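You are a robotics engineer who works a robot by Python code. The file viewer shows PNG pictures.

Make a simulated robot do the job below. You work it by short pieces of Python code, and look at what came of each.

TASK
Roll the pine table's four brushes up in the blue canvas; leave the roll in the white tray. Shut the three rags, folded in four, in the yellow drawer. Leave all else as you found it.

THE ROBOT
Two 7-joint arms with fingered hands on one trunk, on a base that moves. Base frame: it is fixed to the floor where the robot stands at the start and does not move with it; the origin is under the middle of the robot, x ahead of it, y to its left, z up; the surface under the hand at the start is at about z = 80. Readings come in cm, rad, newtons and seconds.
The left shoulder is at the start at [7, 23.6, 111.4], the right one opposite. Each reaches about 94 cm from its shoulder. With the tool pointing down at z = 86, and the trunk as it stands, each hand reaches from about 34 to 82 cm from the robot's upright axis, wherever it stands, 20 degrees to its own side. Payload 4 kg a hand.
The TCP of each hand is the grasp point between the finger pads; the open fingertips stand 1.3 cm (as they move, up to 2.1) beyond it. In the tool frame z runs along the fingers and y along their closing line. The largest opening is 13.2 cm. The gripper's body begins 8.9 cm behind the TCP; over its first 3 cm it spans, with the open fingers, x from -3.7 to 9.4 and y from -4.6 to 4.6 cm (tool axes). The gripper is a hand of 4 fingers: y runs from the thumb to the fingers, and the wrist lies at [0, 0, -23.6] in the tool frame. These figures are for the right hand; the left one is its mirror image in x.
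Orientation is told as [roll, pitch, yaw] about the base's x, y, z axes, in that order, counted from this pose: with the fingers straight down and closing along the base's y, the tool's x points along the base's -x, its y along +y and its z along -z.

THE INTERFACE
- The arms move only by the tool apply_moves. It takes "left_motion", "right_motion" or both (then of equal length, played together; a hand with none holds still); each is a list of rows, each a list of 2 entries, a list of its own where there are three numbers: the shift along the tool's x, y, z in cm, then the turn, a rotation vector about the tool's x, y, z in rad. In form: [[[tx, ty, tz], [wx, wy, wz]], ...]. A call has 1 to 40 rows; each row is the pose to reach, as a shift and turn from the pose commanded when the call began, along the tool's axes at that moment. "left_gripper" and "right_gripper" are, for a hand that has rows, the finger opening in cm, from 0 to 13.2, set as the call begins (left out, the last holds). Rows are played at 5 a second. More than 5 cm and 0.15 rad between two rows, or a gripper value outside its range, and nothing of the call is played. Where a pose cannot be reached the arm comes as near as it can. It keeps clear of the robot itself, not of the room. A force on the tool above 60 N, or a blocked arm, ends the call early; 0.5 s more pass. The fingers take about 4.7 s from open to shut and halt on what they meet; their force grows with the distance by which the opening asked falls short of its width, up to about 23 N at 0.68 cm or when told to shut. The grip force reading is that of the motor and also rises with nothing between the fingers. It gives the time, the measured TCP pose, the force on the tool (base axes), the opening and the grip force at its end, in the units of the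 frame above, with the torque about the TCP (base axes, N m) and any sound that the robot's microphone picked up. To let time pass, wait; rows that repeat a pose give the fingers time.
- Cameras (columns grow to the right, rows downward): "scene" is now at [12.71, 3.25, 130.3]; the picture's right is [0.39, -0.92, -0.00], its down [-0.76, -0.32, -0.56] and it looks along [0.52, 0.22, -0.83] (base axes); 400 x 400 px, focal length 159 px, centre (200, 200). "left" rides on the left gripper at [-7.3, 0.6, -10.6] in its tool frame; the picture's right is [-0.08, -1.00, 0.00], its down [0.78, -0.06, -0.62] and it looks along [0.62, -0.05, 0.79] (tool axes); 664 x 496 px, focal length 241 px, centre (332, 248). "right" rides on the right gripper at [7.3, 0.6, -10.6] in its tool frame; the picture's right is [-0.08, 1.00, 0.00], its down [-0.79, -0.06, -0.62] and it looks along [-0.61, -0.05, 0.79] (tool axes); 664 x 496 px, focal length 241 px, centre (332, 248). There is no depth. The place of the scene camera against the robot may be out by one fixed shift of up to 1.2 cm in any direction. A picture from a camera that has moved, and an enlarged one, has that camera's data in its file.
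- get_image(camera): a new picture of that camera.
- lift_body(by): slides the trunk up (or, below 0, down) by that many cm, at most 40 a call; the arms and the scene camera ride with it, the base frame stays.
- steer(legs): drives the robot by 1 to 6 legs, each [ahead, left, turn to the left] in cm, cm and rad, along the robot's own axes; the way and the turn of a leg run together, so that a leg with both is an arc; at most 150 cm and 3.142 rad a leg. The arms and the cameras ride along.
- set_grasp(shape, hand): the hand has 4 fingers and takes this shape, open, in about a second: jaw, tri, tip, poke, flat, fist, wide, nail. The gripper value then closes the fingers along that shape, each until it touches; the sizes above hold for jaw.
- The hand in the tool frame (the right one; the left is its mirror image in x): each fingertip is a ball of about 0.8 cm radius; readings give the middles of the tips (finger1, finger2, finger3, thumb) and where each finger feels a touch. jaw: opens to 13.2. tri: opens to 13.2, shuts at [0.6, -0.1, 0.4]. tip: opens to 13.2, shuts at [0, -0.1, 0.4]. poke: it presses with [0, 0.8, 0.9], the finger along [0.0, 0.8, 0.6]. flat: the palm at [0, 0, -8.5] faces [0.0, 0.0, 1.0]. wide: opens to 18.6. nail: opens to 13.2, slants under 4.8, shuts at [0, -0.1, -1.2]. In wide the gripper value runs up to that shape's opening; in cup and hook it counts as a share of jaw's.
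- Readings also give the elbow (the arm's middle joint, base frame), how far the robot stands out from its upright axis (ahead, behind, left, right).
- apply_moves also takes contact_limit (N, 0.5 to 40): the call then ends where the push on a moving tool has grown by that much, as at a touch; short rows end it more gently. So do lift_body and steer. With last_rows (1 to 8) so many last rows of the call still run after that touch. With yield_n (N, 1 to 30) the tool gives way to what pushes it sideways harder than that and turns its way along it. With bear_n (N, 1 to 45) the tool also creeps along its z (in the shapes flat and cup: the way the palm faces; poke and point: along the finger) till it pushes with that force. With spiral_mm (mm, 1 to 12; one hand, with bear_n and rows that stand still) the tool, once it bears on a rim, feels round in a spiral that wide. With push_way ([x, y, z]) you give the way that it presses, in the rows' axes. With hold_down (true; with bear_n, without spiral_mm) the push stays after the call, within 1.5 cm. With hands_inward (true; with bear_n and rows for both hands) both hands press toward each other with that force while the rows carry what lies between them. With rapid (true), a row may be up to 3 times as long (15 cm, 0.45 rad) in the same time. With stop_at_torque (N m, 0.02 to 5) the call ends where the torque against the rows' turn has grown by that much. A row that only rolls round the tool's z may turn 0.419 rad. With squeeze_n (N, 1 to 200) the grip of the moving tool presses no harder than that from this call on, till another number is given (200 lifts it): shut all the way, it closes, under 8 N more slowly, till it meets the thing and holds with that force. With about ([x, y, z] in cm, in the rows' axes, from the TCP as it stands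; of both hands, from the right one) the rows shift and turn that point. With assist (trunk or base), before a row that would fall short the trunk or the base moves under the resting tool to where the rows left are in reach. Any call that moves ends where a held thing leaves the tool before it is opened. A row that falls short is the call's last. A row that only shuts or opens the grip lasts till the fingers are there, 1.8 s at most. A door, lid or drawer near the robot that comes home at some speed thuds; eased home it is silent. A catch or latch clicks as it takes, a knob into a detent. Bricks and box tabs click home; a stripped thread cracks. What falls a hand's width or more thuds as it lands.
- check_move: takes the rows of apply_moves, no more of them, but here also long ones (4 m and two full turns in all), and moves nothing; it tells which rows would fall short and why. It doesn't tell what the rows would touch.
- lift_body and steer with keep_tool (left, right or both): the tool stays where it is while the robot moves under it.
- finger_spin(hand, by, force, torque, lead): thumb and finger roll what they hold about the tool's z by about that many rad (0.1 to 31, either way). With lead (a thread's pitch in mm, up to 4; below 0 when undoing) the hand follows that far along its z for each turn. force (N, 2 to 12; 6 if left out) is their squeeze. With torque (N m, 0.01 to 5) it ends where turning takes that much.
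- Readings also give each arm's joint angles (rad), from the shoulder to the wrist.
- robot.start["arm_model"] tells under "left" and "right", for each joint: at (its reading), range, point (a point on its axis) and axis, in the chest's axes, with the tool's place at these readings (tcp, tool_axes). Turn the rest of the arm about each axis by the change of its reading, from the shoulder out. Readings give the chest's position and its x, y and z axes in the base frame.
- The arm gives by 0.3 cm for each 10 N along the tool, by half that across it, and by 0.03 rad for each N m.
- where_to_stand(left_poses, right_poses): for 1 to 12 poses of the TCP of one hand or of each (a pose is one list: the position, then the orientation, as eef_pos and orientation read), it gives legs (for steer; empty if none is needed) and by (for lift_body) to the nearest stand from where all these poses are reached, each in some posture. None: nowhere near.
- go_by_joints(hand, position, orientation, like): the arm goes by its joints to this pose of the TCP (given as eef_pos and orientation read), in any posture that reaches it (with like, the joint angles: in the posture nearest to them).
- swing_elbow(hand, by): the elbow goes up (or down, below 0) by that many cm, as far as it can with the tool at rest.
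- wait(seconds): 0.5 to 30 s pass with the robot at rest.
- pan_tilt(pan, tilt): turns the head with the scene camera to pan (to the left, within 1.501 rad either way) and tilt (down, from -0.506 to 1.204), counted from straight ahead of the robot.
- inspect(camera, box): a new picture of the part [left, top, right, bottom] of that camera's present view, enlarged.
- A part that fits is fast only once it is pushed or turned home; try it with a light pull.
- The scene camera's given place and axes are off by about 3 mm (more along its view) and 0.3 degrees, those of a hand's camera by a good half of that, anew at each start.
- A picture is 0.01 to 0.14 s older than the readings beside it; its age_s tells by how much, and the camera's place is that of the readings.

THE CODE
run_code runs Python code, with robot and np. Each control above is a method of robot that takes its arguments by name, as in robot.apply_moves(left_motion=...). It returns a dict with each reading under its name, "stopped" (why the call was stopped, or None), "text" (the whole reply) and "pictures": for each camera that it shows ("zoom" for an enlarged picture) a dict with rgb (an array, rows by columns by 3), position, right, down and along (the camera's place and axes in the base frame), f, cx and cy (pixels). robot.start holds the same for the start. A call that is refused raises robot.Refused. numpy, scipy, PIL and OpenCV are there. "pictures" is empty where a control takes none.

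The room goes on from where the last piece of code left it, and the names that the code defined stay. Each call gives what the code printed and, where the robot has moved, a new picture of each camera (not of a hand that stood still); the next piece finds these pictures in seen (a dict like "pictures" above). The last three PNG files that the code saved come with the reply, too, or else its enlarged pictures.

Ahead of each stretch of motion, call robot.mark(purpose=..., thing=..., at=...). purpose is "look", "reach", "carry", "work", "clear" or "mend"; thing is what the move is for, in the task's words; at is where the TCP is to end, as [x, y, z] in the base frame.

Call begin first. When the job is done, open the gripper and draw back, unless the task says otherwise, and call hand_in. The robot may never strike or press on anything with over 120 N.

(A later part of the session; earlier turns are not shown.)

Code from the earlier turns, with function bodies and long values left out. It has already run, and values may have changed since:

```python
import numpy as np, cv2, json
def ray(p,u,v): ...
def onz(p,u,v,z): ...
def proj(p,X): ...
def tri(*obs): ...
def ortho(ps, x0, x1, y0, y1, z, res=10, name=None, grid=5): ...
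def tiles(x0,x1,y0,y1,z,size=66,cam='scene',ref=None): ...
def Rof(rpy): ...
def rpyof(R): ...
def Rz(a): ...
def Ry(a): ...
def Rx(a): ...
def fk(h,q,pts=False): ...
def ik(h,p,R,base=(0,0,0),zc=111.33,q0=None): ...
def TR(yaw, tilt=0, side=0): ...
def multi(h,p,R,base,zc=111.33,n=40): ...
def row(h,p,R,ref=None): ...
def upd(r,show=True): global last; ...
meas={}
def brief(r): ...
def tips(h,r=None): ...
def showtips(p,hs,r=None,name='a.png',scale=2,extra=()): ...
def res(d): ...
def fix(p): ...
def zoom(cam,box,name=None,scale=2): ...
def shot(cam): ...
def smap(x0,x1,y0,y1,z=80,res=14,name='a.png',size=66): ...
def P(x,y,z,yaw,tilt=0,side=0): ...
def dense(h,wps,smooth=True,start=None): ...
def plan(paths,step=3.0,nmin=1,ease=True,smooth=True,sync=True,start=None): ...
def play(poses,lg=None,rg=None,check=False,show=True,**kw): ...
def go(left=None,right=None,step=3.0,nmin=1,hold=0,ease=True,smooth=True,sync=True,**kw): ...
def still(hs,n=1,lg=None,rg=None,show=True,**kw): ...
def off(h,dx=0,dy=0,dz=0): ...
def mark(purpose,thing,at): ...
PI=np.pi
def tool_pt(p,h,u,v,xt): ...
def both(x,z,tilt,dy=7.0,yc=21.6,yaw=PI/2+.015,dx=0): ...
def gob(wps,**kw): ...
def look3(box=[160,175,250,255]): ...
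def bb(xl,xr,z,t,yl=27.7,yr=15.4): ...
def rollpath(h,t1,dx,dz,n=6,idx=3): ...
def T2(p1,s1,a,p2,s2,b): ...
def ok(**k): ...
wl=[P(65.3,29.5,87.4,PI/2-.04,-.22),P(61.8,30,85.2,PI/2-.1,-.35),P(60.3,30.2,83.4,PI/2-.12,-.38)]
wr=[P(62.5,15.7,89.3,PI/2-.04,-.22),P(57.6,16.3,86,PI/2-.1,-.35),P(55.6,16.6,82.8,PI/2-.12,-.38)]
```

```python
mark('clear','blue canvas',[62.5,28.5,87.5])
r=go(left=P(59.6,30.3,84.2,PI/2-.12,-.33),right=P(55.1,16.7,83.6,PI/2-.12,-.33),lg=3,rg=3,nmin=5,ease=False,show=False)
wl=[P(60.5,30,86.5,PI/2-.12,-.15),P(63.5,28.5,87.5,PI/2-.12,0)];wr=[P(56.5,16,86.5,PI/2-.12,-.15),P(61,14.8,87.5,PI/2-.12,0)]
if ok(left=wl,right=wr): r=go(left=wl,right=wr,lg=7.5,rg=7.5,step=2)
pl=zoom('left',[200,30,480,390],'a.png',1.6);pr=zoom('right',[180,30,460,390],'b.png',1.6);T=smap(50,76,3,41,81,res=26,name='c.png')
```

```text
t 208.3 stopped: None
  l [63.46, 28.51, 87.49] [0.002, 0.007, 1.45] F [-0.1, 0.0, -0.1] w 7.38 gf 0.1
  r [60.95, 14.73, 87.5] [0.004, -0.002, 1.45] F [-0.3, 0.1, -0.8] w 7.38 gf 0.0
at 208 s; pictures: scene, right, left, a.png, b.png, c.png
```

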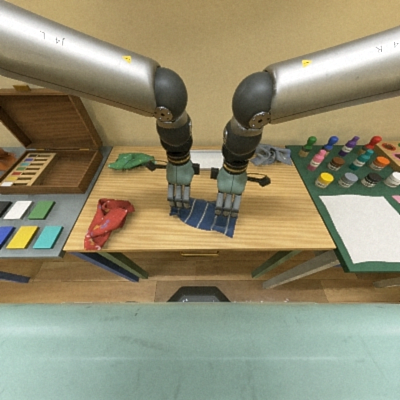

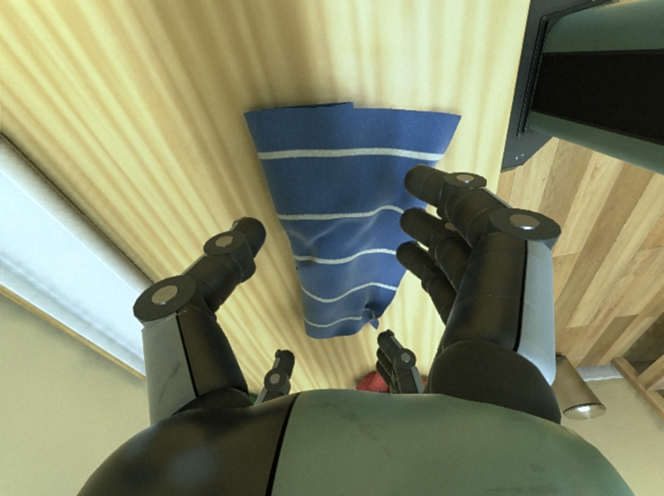

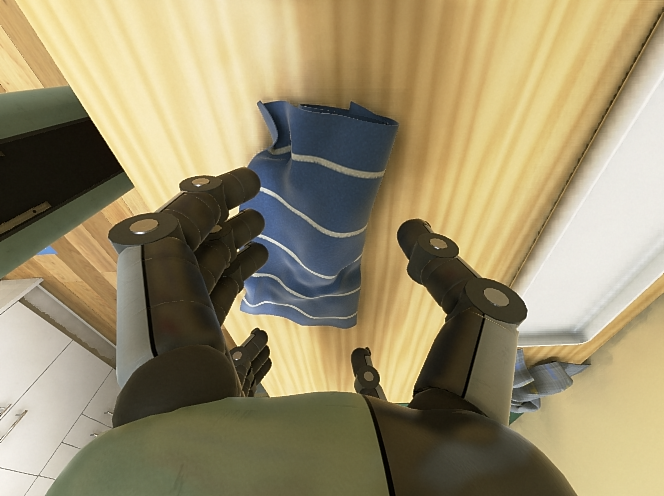

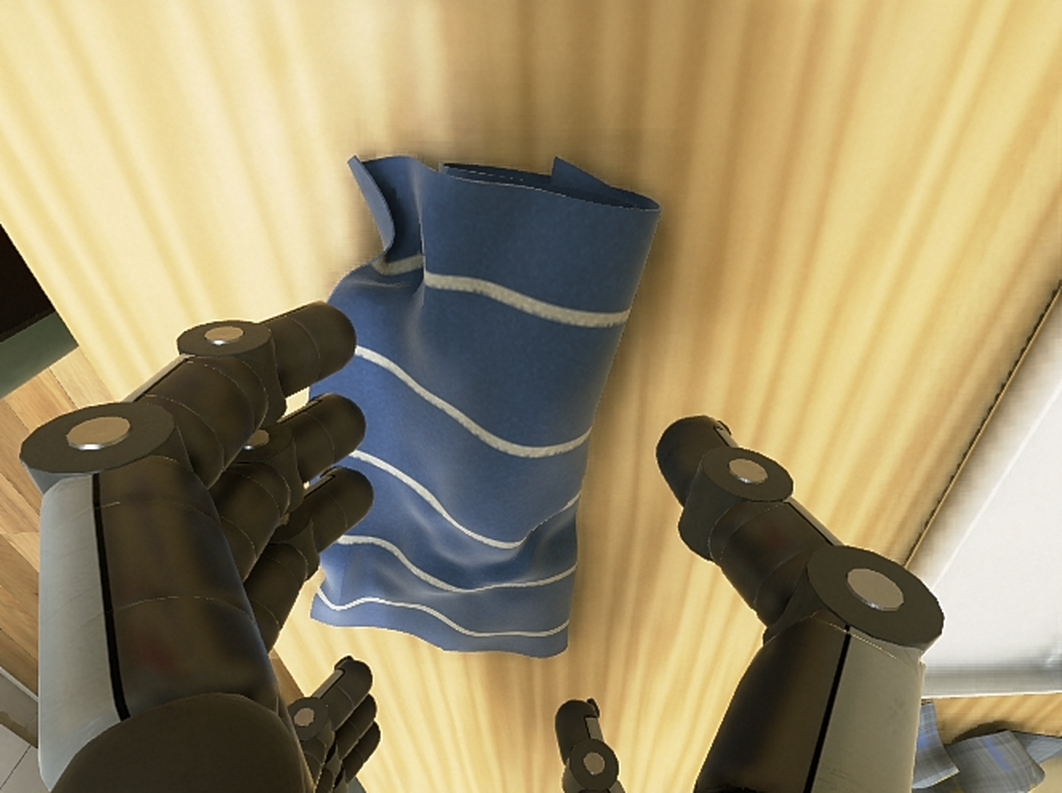

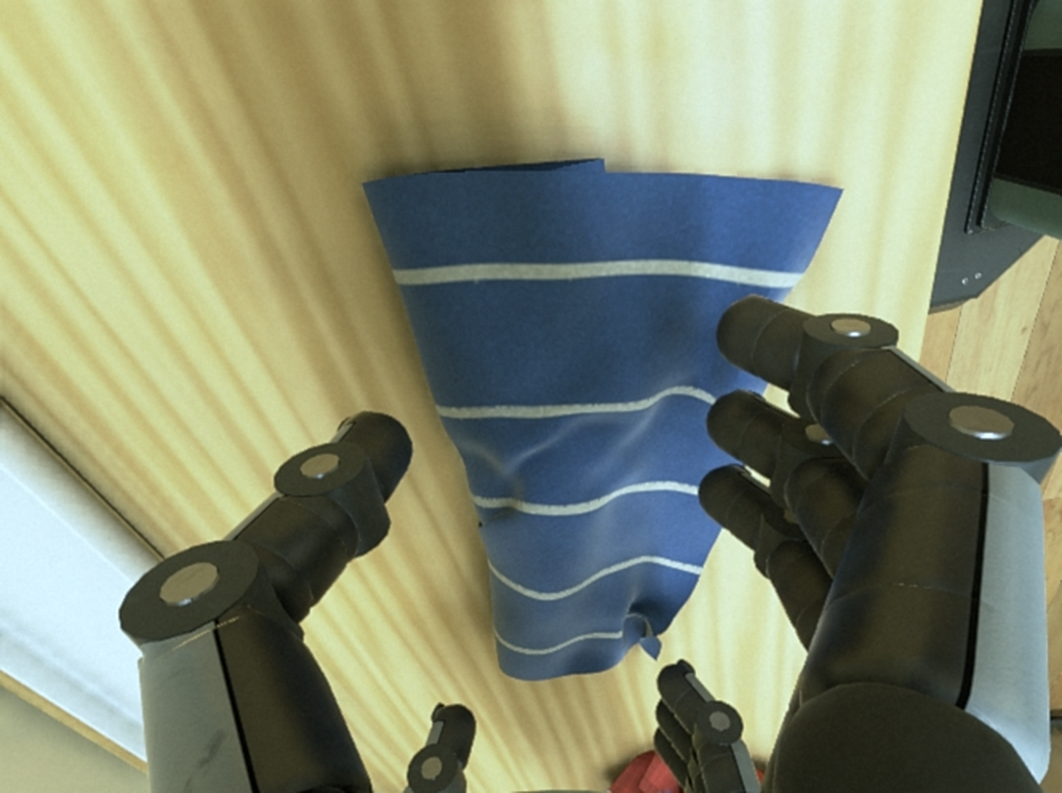

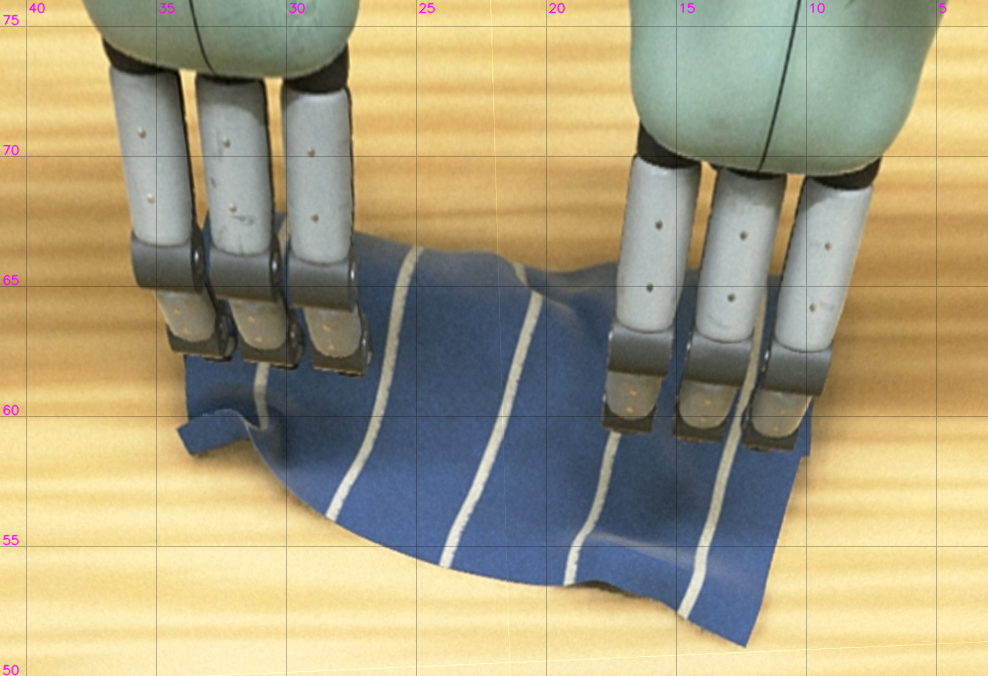

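```python
YR=PI/2-.11
mark('reach','roll',[63.4,27.7,81.6])
wl=P(63.4,27.7,81.62,YR,0);wr=P(61.8,15.2,81.58,YR,0)
if ok(left=wl,right=wr):
    r=go(left=wl,right=wr,step=1.6,show=True)
    r=still(['left','right'],14,lg=0,rg=0,squeeze_n=10)
    print(r['left_fingertips'],r['right_fingertips'])
pl=zoom('left',[200,30,480,390],'a.png',1.6);pr=zoom('right',[180,30,460,390],'b.png',1.6);ps=zoom('scene',[160,170,250,240],'c.png',2.5)
```

```text
t 209.8 stopped: None
  l [63.43, 27.65, 81.59] [-0.002, -0.002, 1.459] F [0.0, -0.2, 0.2] w 7.38 gf 0.1
  r [61.81, 15.19, 81.54] [-0.004, -0.004, 1.459] F [0.1, 0.1, -0.4] w 7.38 gf 0.1
t 216.2 stopped: None
  l [63.44, 27.66, 81.78] [-0.007, -0.002, 1.461] F [0.1, 0.6, 3.9] w 2.04 gf 4.8
  r [61.83, 15.18, 81.85] [-0.009, -0.004, 1.459] F [-0.3, -0.8, 5.9] w 1.02 gf 10.0
   | left_touch: [-, -, -, [-0.14, -2.22, 0.82]]
   | right_touch: [-, -, -, [-0.03, -1.7, 0.55]]
[[-2.28, 0.56, 0.47], [0.05, 0.58, 0.53], [2.3, 1.12, 0.4], [-0.01, -2.85, 0.27]] [[2.21, 0.55, 0.58], [0.01, 0.58, 0.5], [-2.31, 0.62, 0.56], [-0.01, -2.57, 0.39]]
at 217 s; pictures: scene, right, left, a.png, b.png, c.png
```

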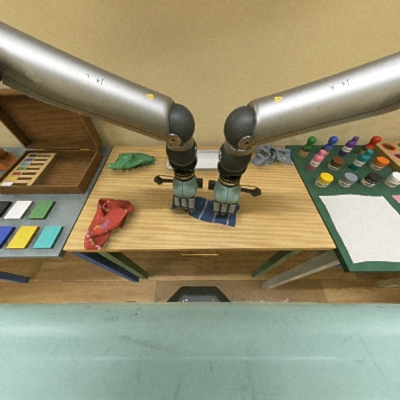

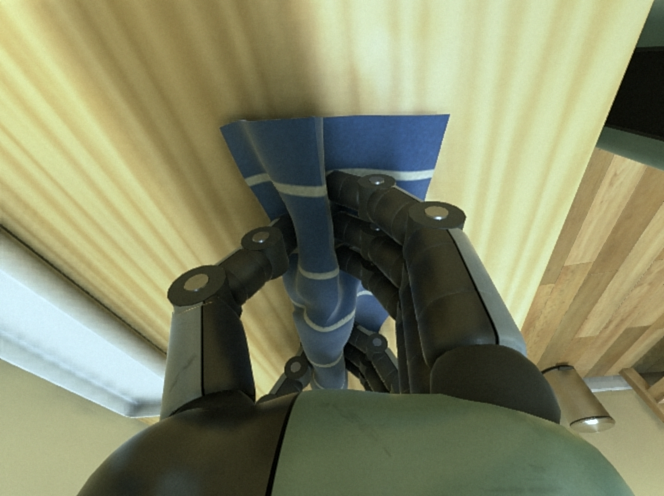

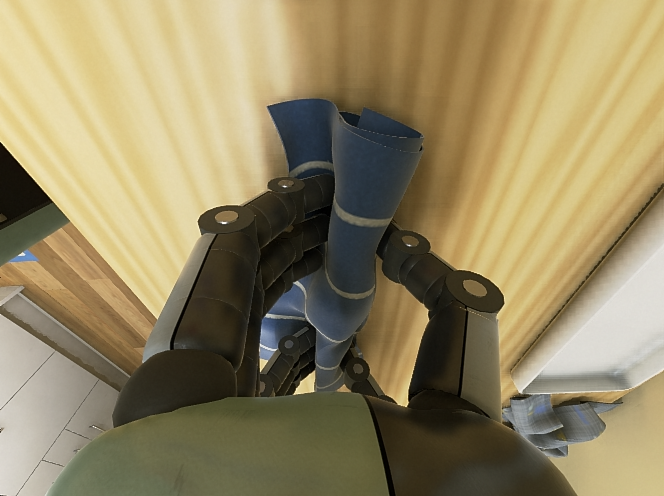

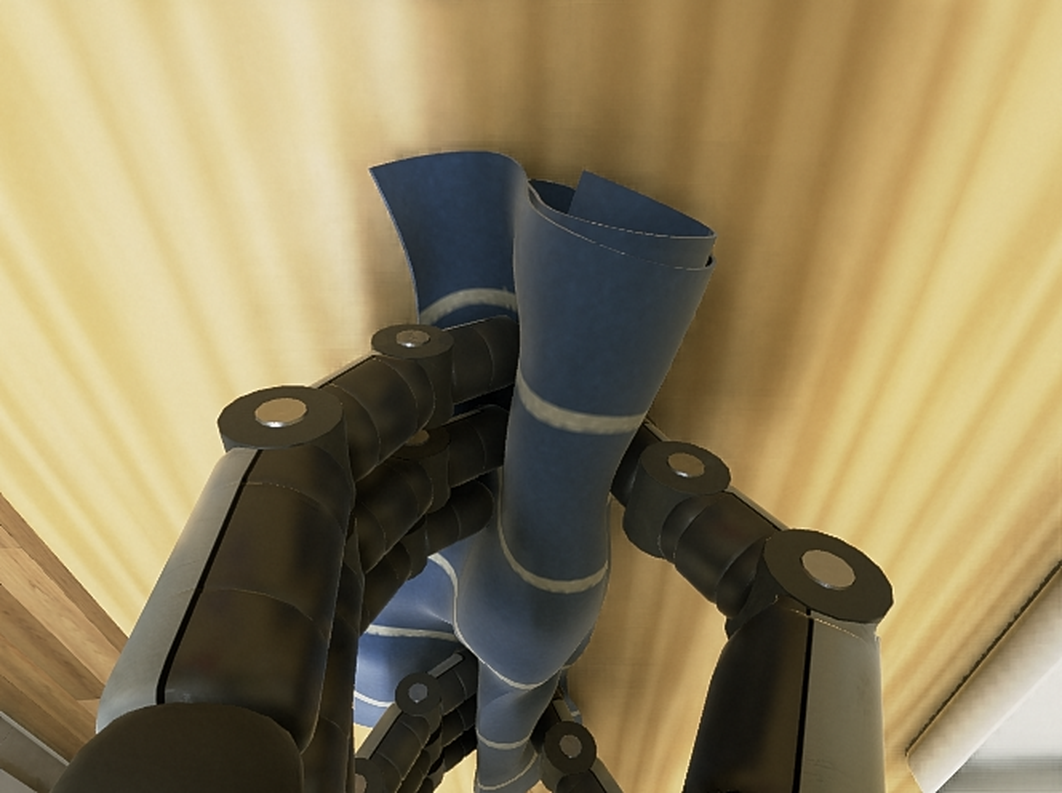

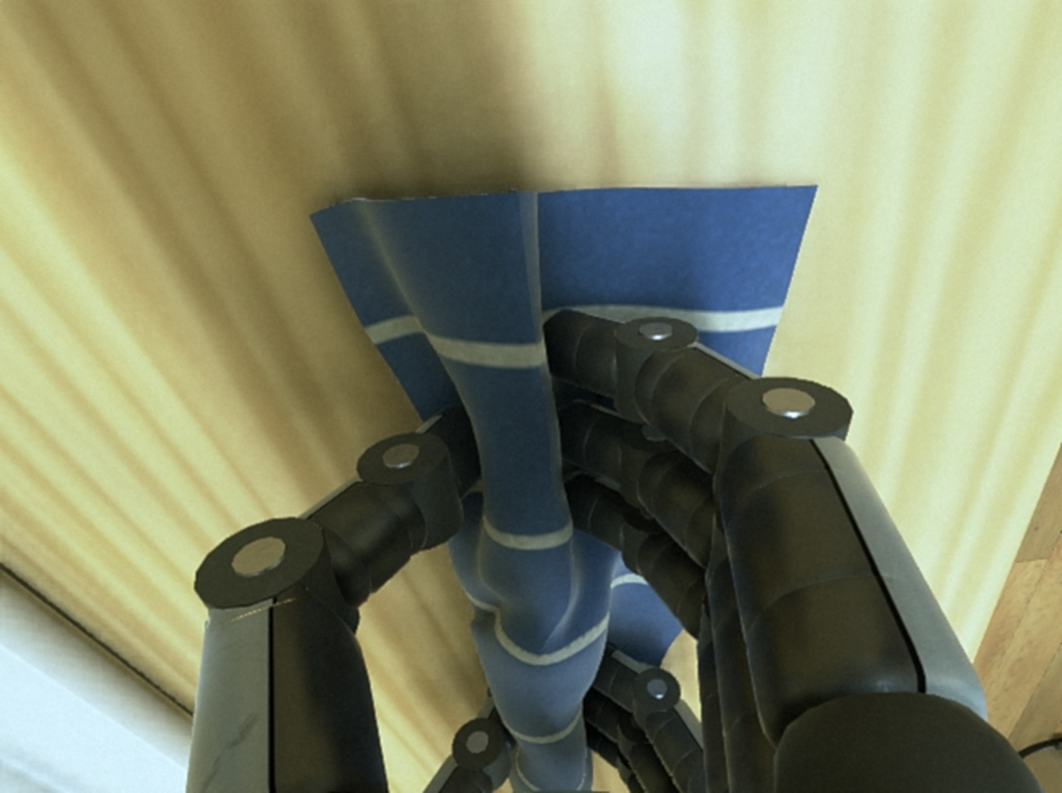

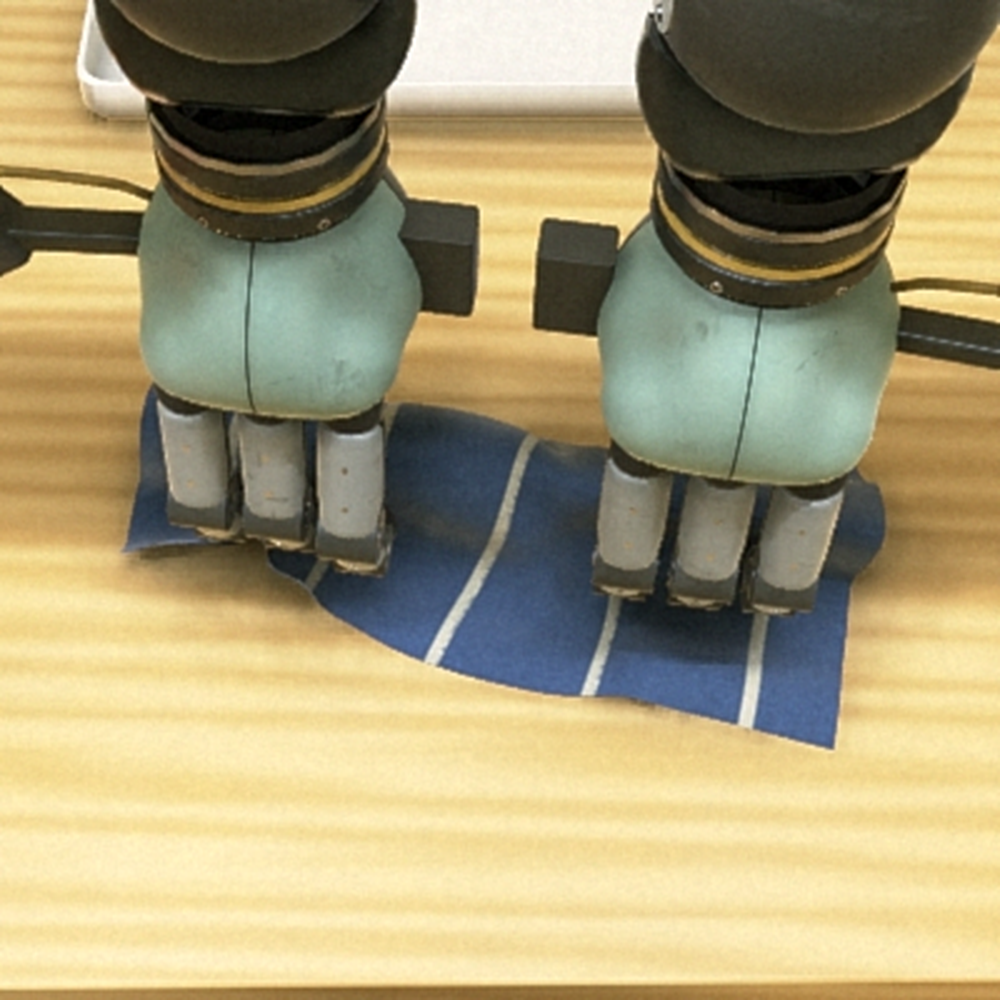

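```python
mark('carry','roll',[63.4,27.7,85.5])
r=go(left=off('left',dz=3.6),right=off('right',dz=3.6),step=.8,ease=False)
print(r['left_fingertips'],r['right_fingertips'])
pl=zoom('left',[200,30,480,390],'a.png',1.6);pr=zoom('right',[180,30,460,390],'b.png',1.6);ps=zoom('scene',[160,170,250,240],'c.png',2.5)
```

```text
t 219.0 stopped: None
  l [63.48, 27.65, 85.17] [-0.003, -0.002, 1.459] F [0.6, 0.5, -1.3] w 0.99 gf 10.4
  r [61.81, 15.22, 85.16] [-0.005, 0.004, 1.463] F [-0.7, -0.2, -0.6] w 0.95 gf 9.8
   | right_touch: [-, -, -, [-0.04, -1.61, 0.45]]
[[-2.28, -0.18, 0.42], [-0.05, -0.02, 0.4], [2.22, 0.45, 0.36], [0.02, -2.03, 0.16]] [[2.21, 0.55, 0.58], [0.01, 0.58, 0.5], [-2.31, 0.62, 0.56], [-0.02, -2.45, 0.41]]
at 220 s; pictures: scene, right, left, a.png, b.png, c.png
```

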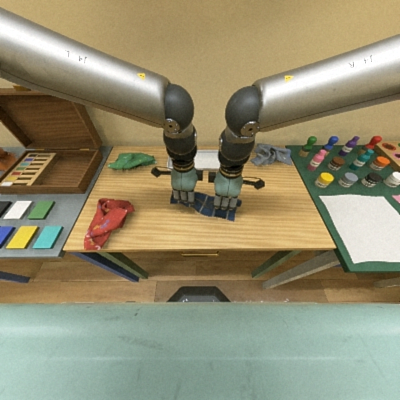

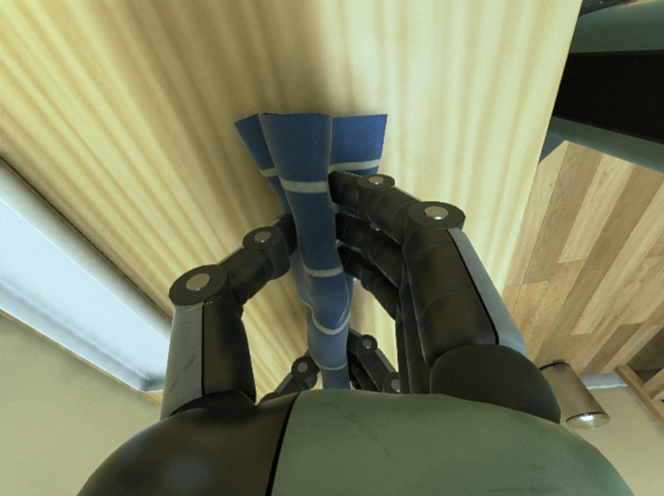

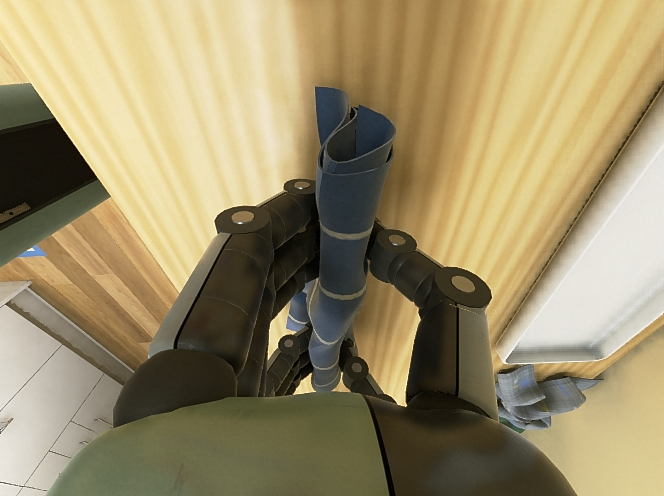

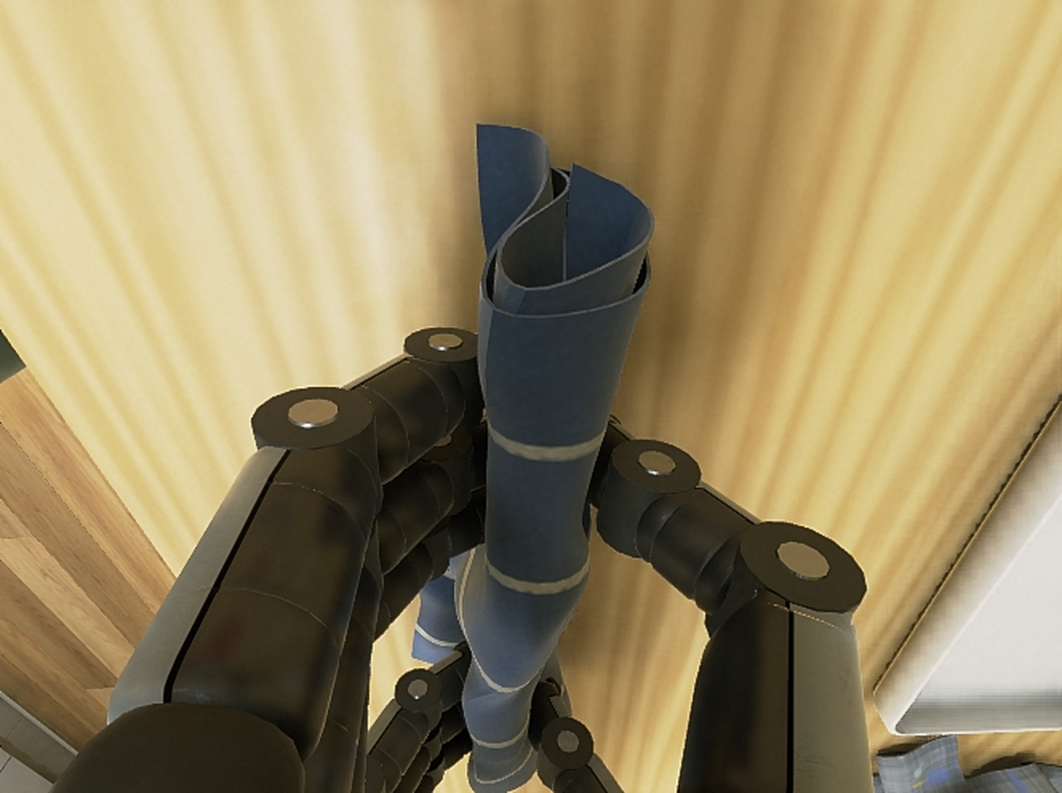

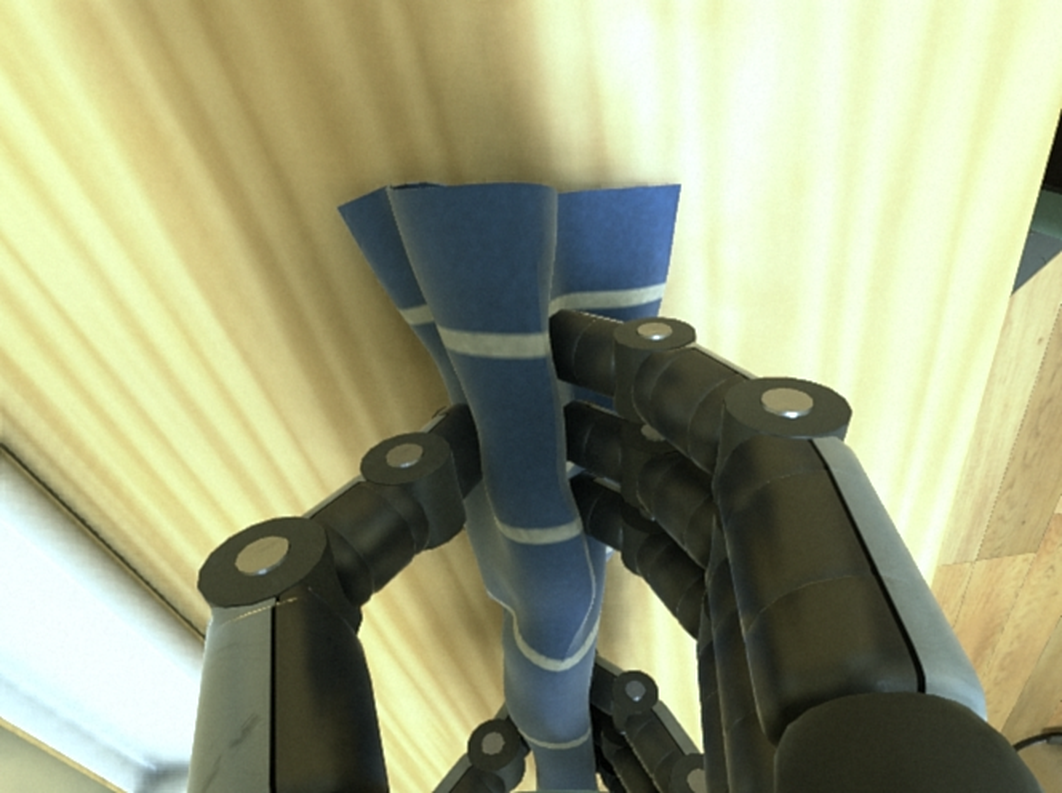

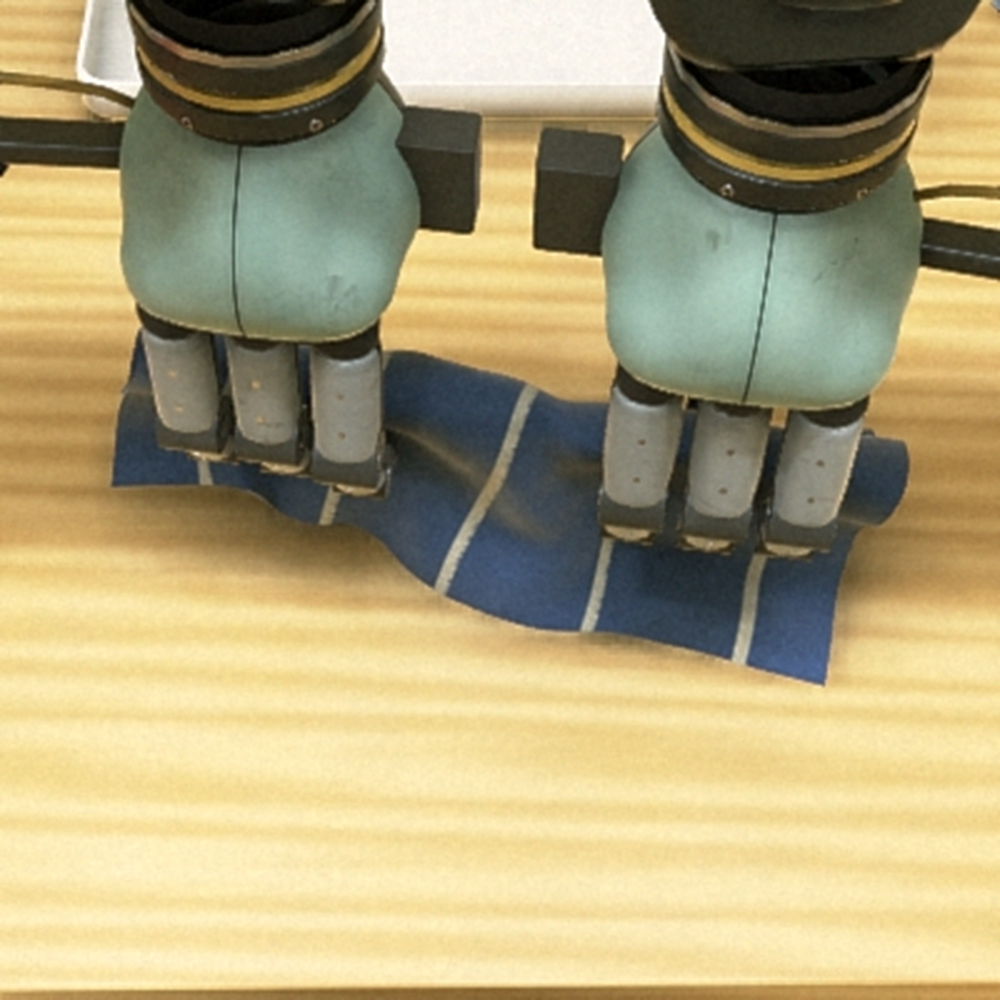

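```python
REF={h:meas[h] for h in meas};C0=(REF['left'][0]+REF['right'][0])/2
d=REF['left'][0]-REF['right'][0];A0=np.arctan2(d[1],d[0])-PI/2
def pair(x,y,z,a,t):
    M=Rz(a)@Ry(t)@Rz(-A0)
    return tuple((np.array([x,y,z])+M@(REF[h][0]-C0),M@REF[h][1]) for h in('left','right'))
W=[pair(65,21.5,89,-.1,-.05),pair(76,21.8,91.3,0,-.2),pair(90.5,22.4,90.5,.045,-.4)]
mark('carry','roll',W[-1][0][0])
if ok(left=[w[0] for w in W],right=[w[1] for w in W]):
    r=gob(W,step=2.2)
pl=zoom('left',[200,30,480,390],'a.png',1.6);pr=zoom('right',[180,30,460,390],'b.png',1.6);ps=zoom('scene',[155,130,250,200],'c.png',2.5)
```

```text
t 224.4 stopped: None
  l [90.25, 28.68, 90.51] [-0.4, 0.0, 1.634] F [0.1, -0.7, -0.3] w 0.82 gf 10.0
  r [90.8, 16.1, 90.5] [-0.407, 0.01, 1.639] F [-1.8, 2.2, -2.5] w 0.95 gf 9.7
   | right_touch: [-, -, -, [-0.04, -1.59, 0.51]]
at 225 s; pictures: scene, right, left, a.png, b.png, c.png
```

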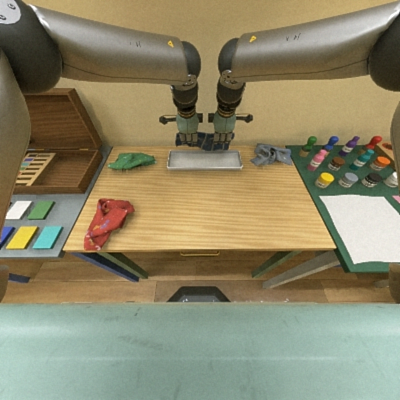

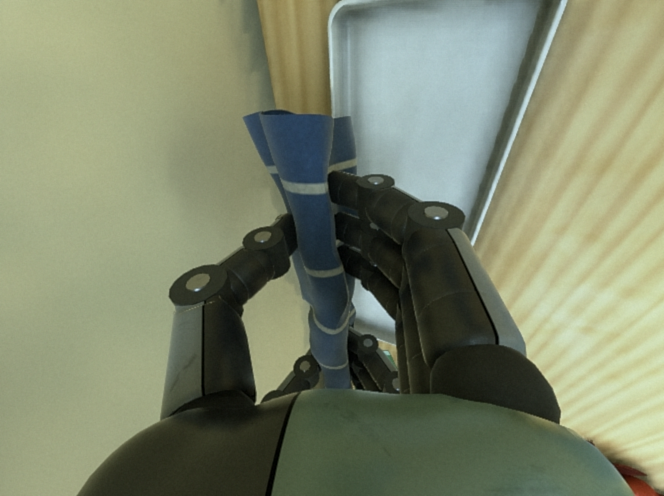

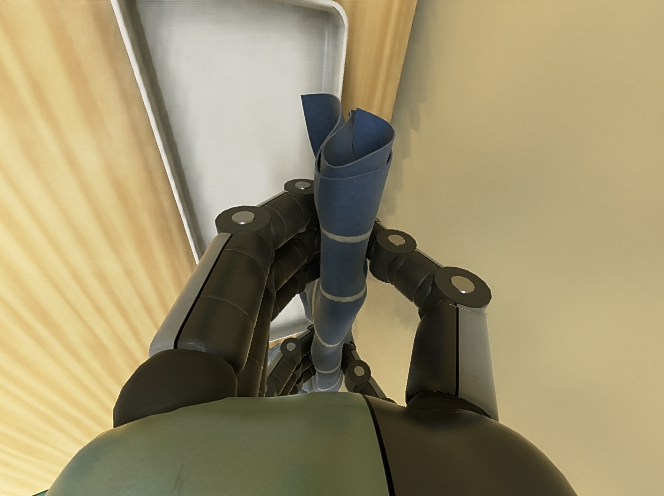

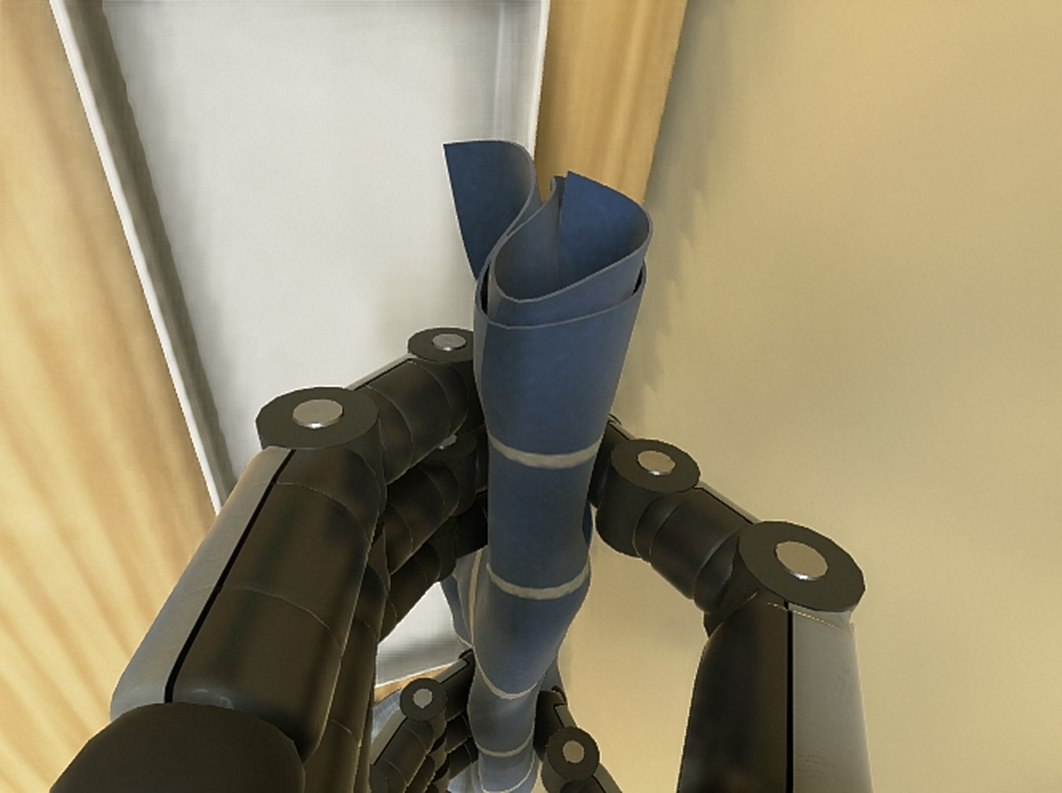

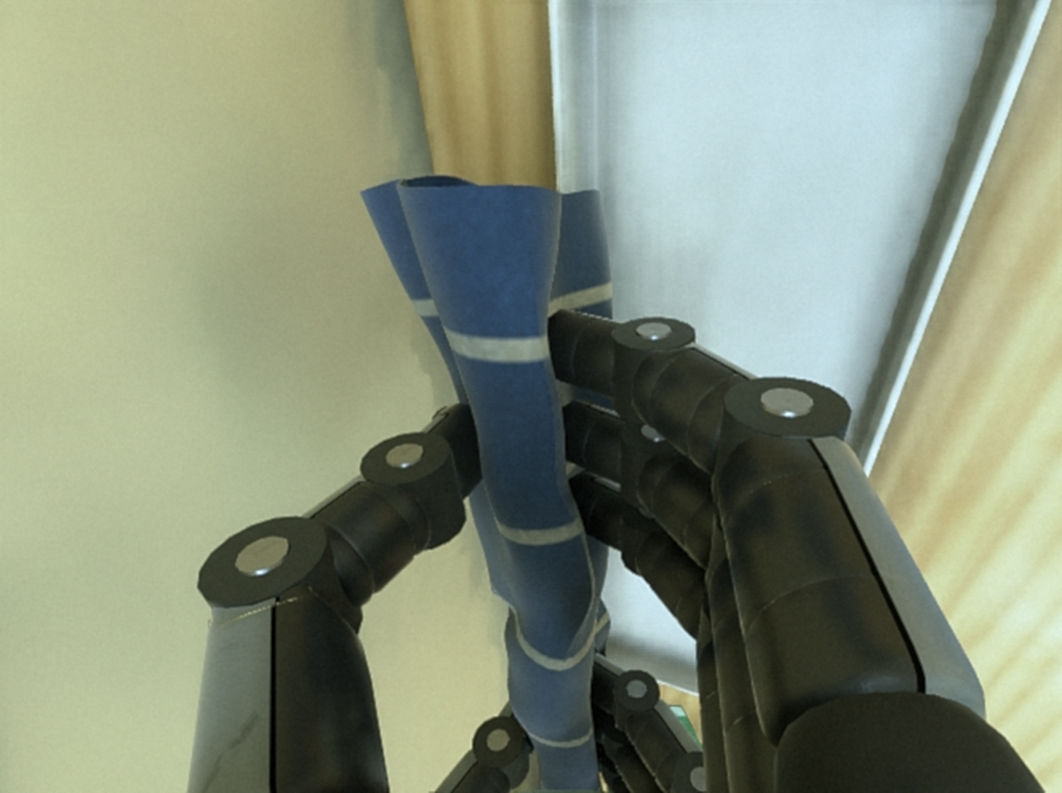

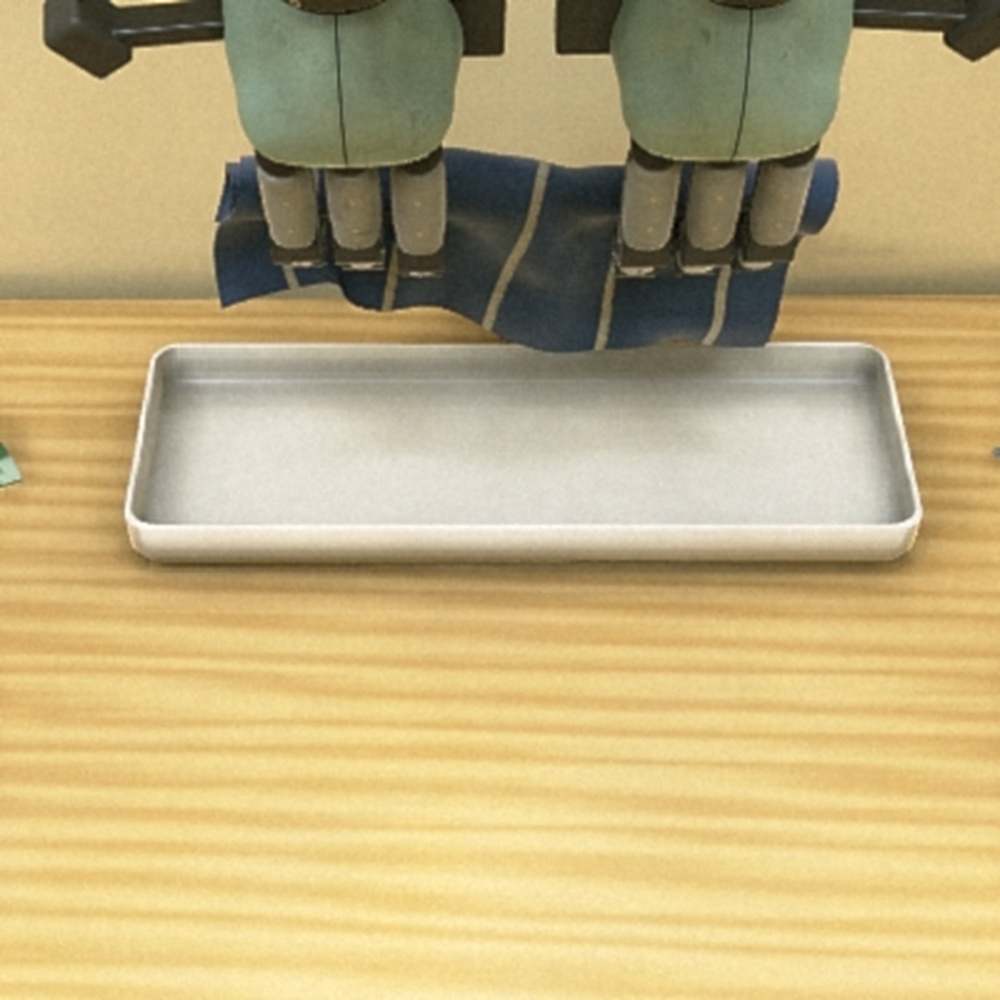

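```python
print('L corner',T2(ps,2.5,(222,306),pl,1.6,(444,144)))
print('R corner',T2(ps,2.5,(770,346),pr,1.6,(598,190)))
Lc=shot('left');Rc=shot('right')
print('far-left rim corner',T2(ps,2.5,(161,348),Lc,1,(341,9)),'far-right',T2(ps,2.5,(878,349),Rc,1,(334,7)))
for z in(82.4,82.8):
    print(z,onz(ps,520/2.5,344/2.5,z),onz(pl,545/1.6,30/1.6,z),onz(pr,551/1.6,30/1.6,z),'near',onz(ps,520/2.5,526/2.5,z),onz(pl,130/1.6,250/1.6,z),onz(pr,950/1.6,250/1.6,z))
print(onz(ps,135/2.5,450/2.5,82.6),onz(ps,908/2.5,450/2.5,82.6))
```

```text
L corner (array([88.89, 34.54, 87.69]), 0.14)
R corner (array([92.43, 11.73, 83.77]), 0.07)
far-left rim corner (array([92.7 , 38.45, 82.54]), 0.09) far-right (array([94.11,  6.59, 82.46]), 0.01)
82.4 [93.84 22.56 82.4 ] [93.37 36.9  82.4 ] [94.49  8.17 82.4 ] near [82.16 22.23 82.4 ] [82.06 30.68 82.4 ] [82.97 12.88 82.4 ]
82.8 [93.32 22.55 82.8 ] [93.18 36.87 82.8 ] [94.31  8.18 82.8 ] near [81.73 22.23 82.8 ] [82.12 30.79 82.8 ] [83.05 12.79 82.8 ]
[85.83 38.59 82.6 ] [87.25  6.   82.6 ]
at 225 s; pictures: none, as the robot has not moved
```

```python
W=[pair(90.9,22.3,87.3,.045,-.68),pair(90,22.25,83.9,.045,-.68),pair(88.2,22.15,82.8,.045,-.42),pair(86.8,22.1,82.4,.045,-.12)]
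mark('carry','roll',W[-1][0][0])
if ok(left=[w[0] for w in W],right=[w[1] for w in W]):
    r=gob(W,step=1.8,contact_limit=6)
pl=zoom('left',[200,30,480,390],'a.png',1.6);pr=zoom('right',[180,30,460,390],'b.png',1.6);ps=zoom('scene',[155,130,250,200],'c.png',2.5)
```

```text
t 230.9 stopped: stopped in row 17 (left hand): the force on the tool changed by as much as was asked; the commanded pose now lies on the row's line, as far along as the tool got
  l [87.08, 28.35, 82.75] [-0.243, 0.007, 1.641] F [-0.3, 1.1, 1.4] w 0.68 gf 10.1
  r [87.65, 15.85, 82.54] [-0.232, 0.016, 1.635] F [-0.6, -0.1, -1.3] w 0.58 gf 10.6
   | right_touch: [-, -, -, [0.05, -1.21, 0.32]]
at 231 s; pictures: scene, right, left, a.png, b.png, c.png
```

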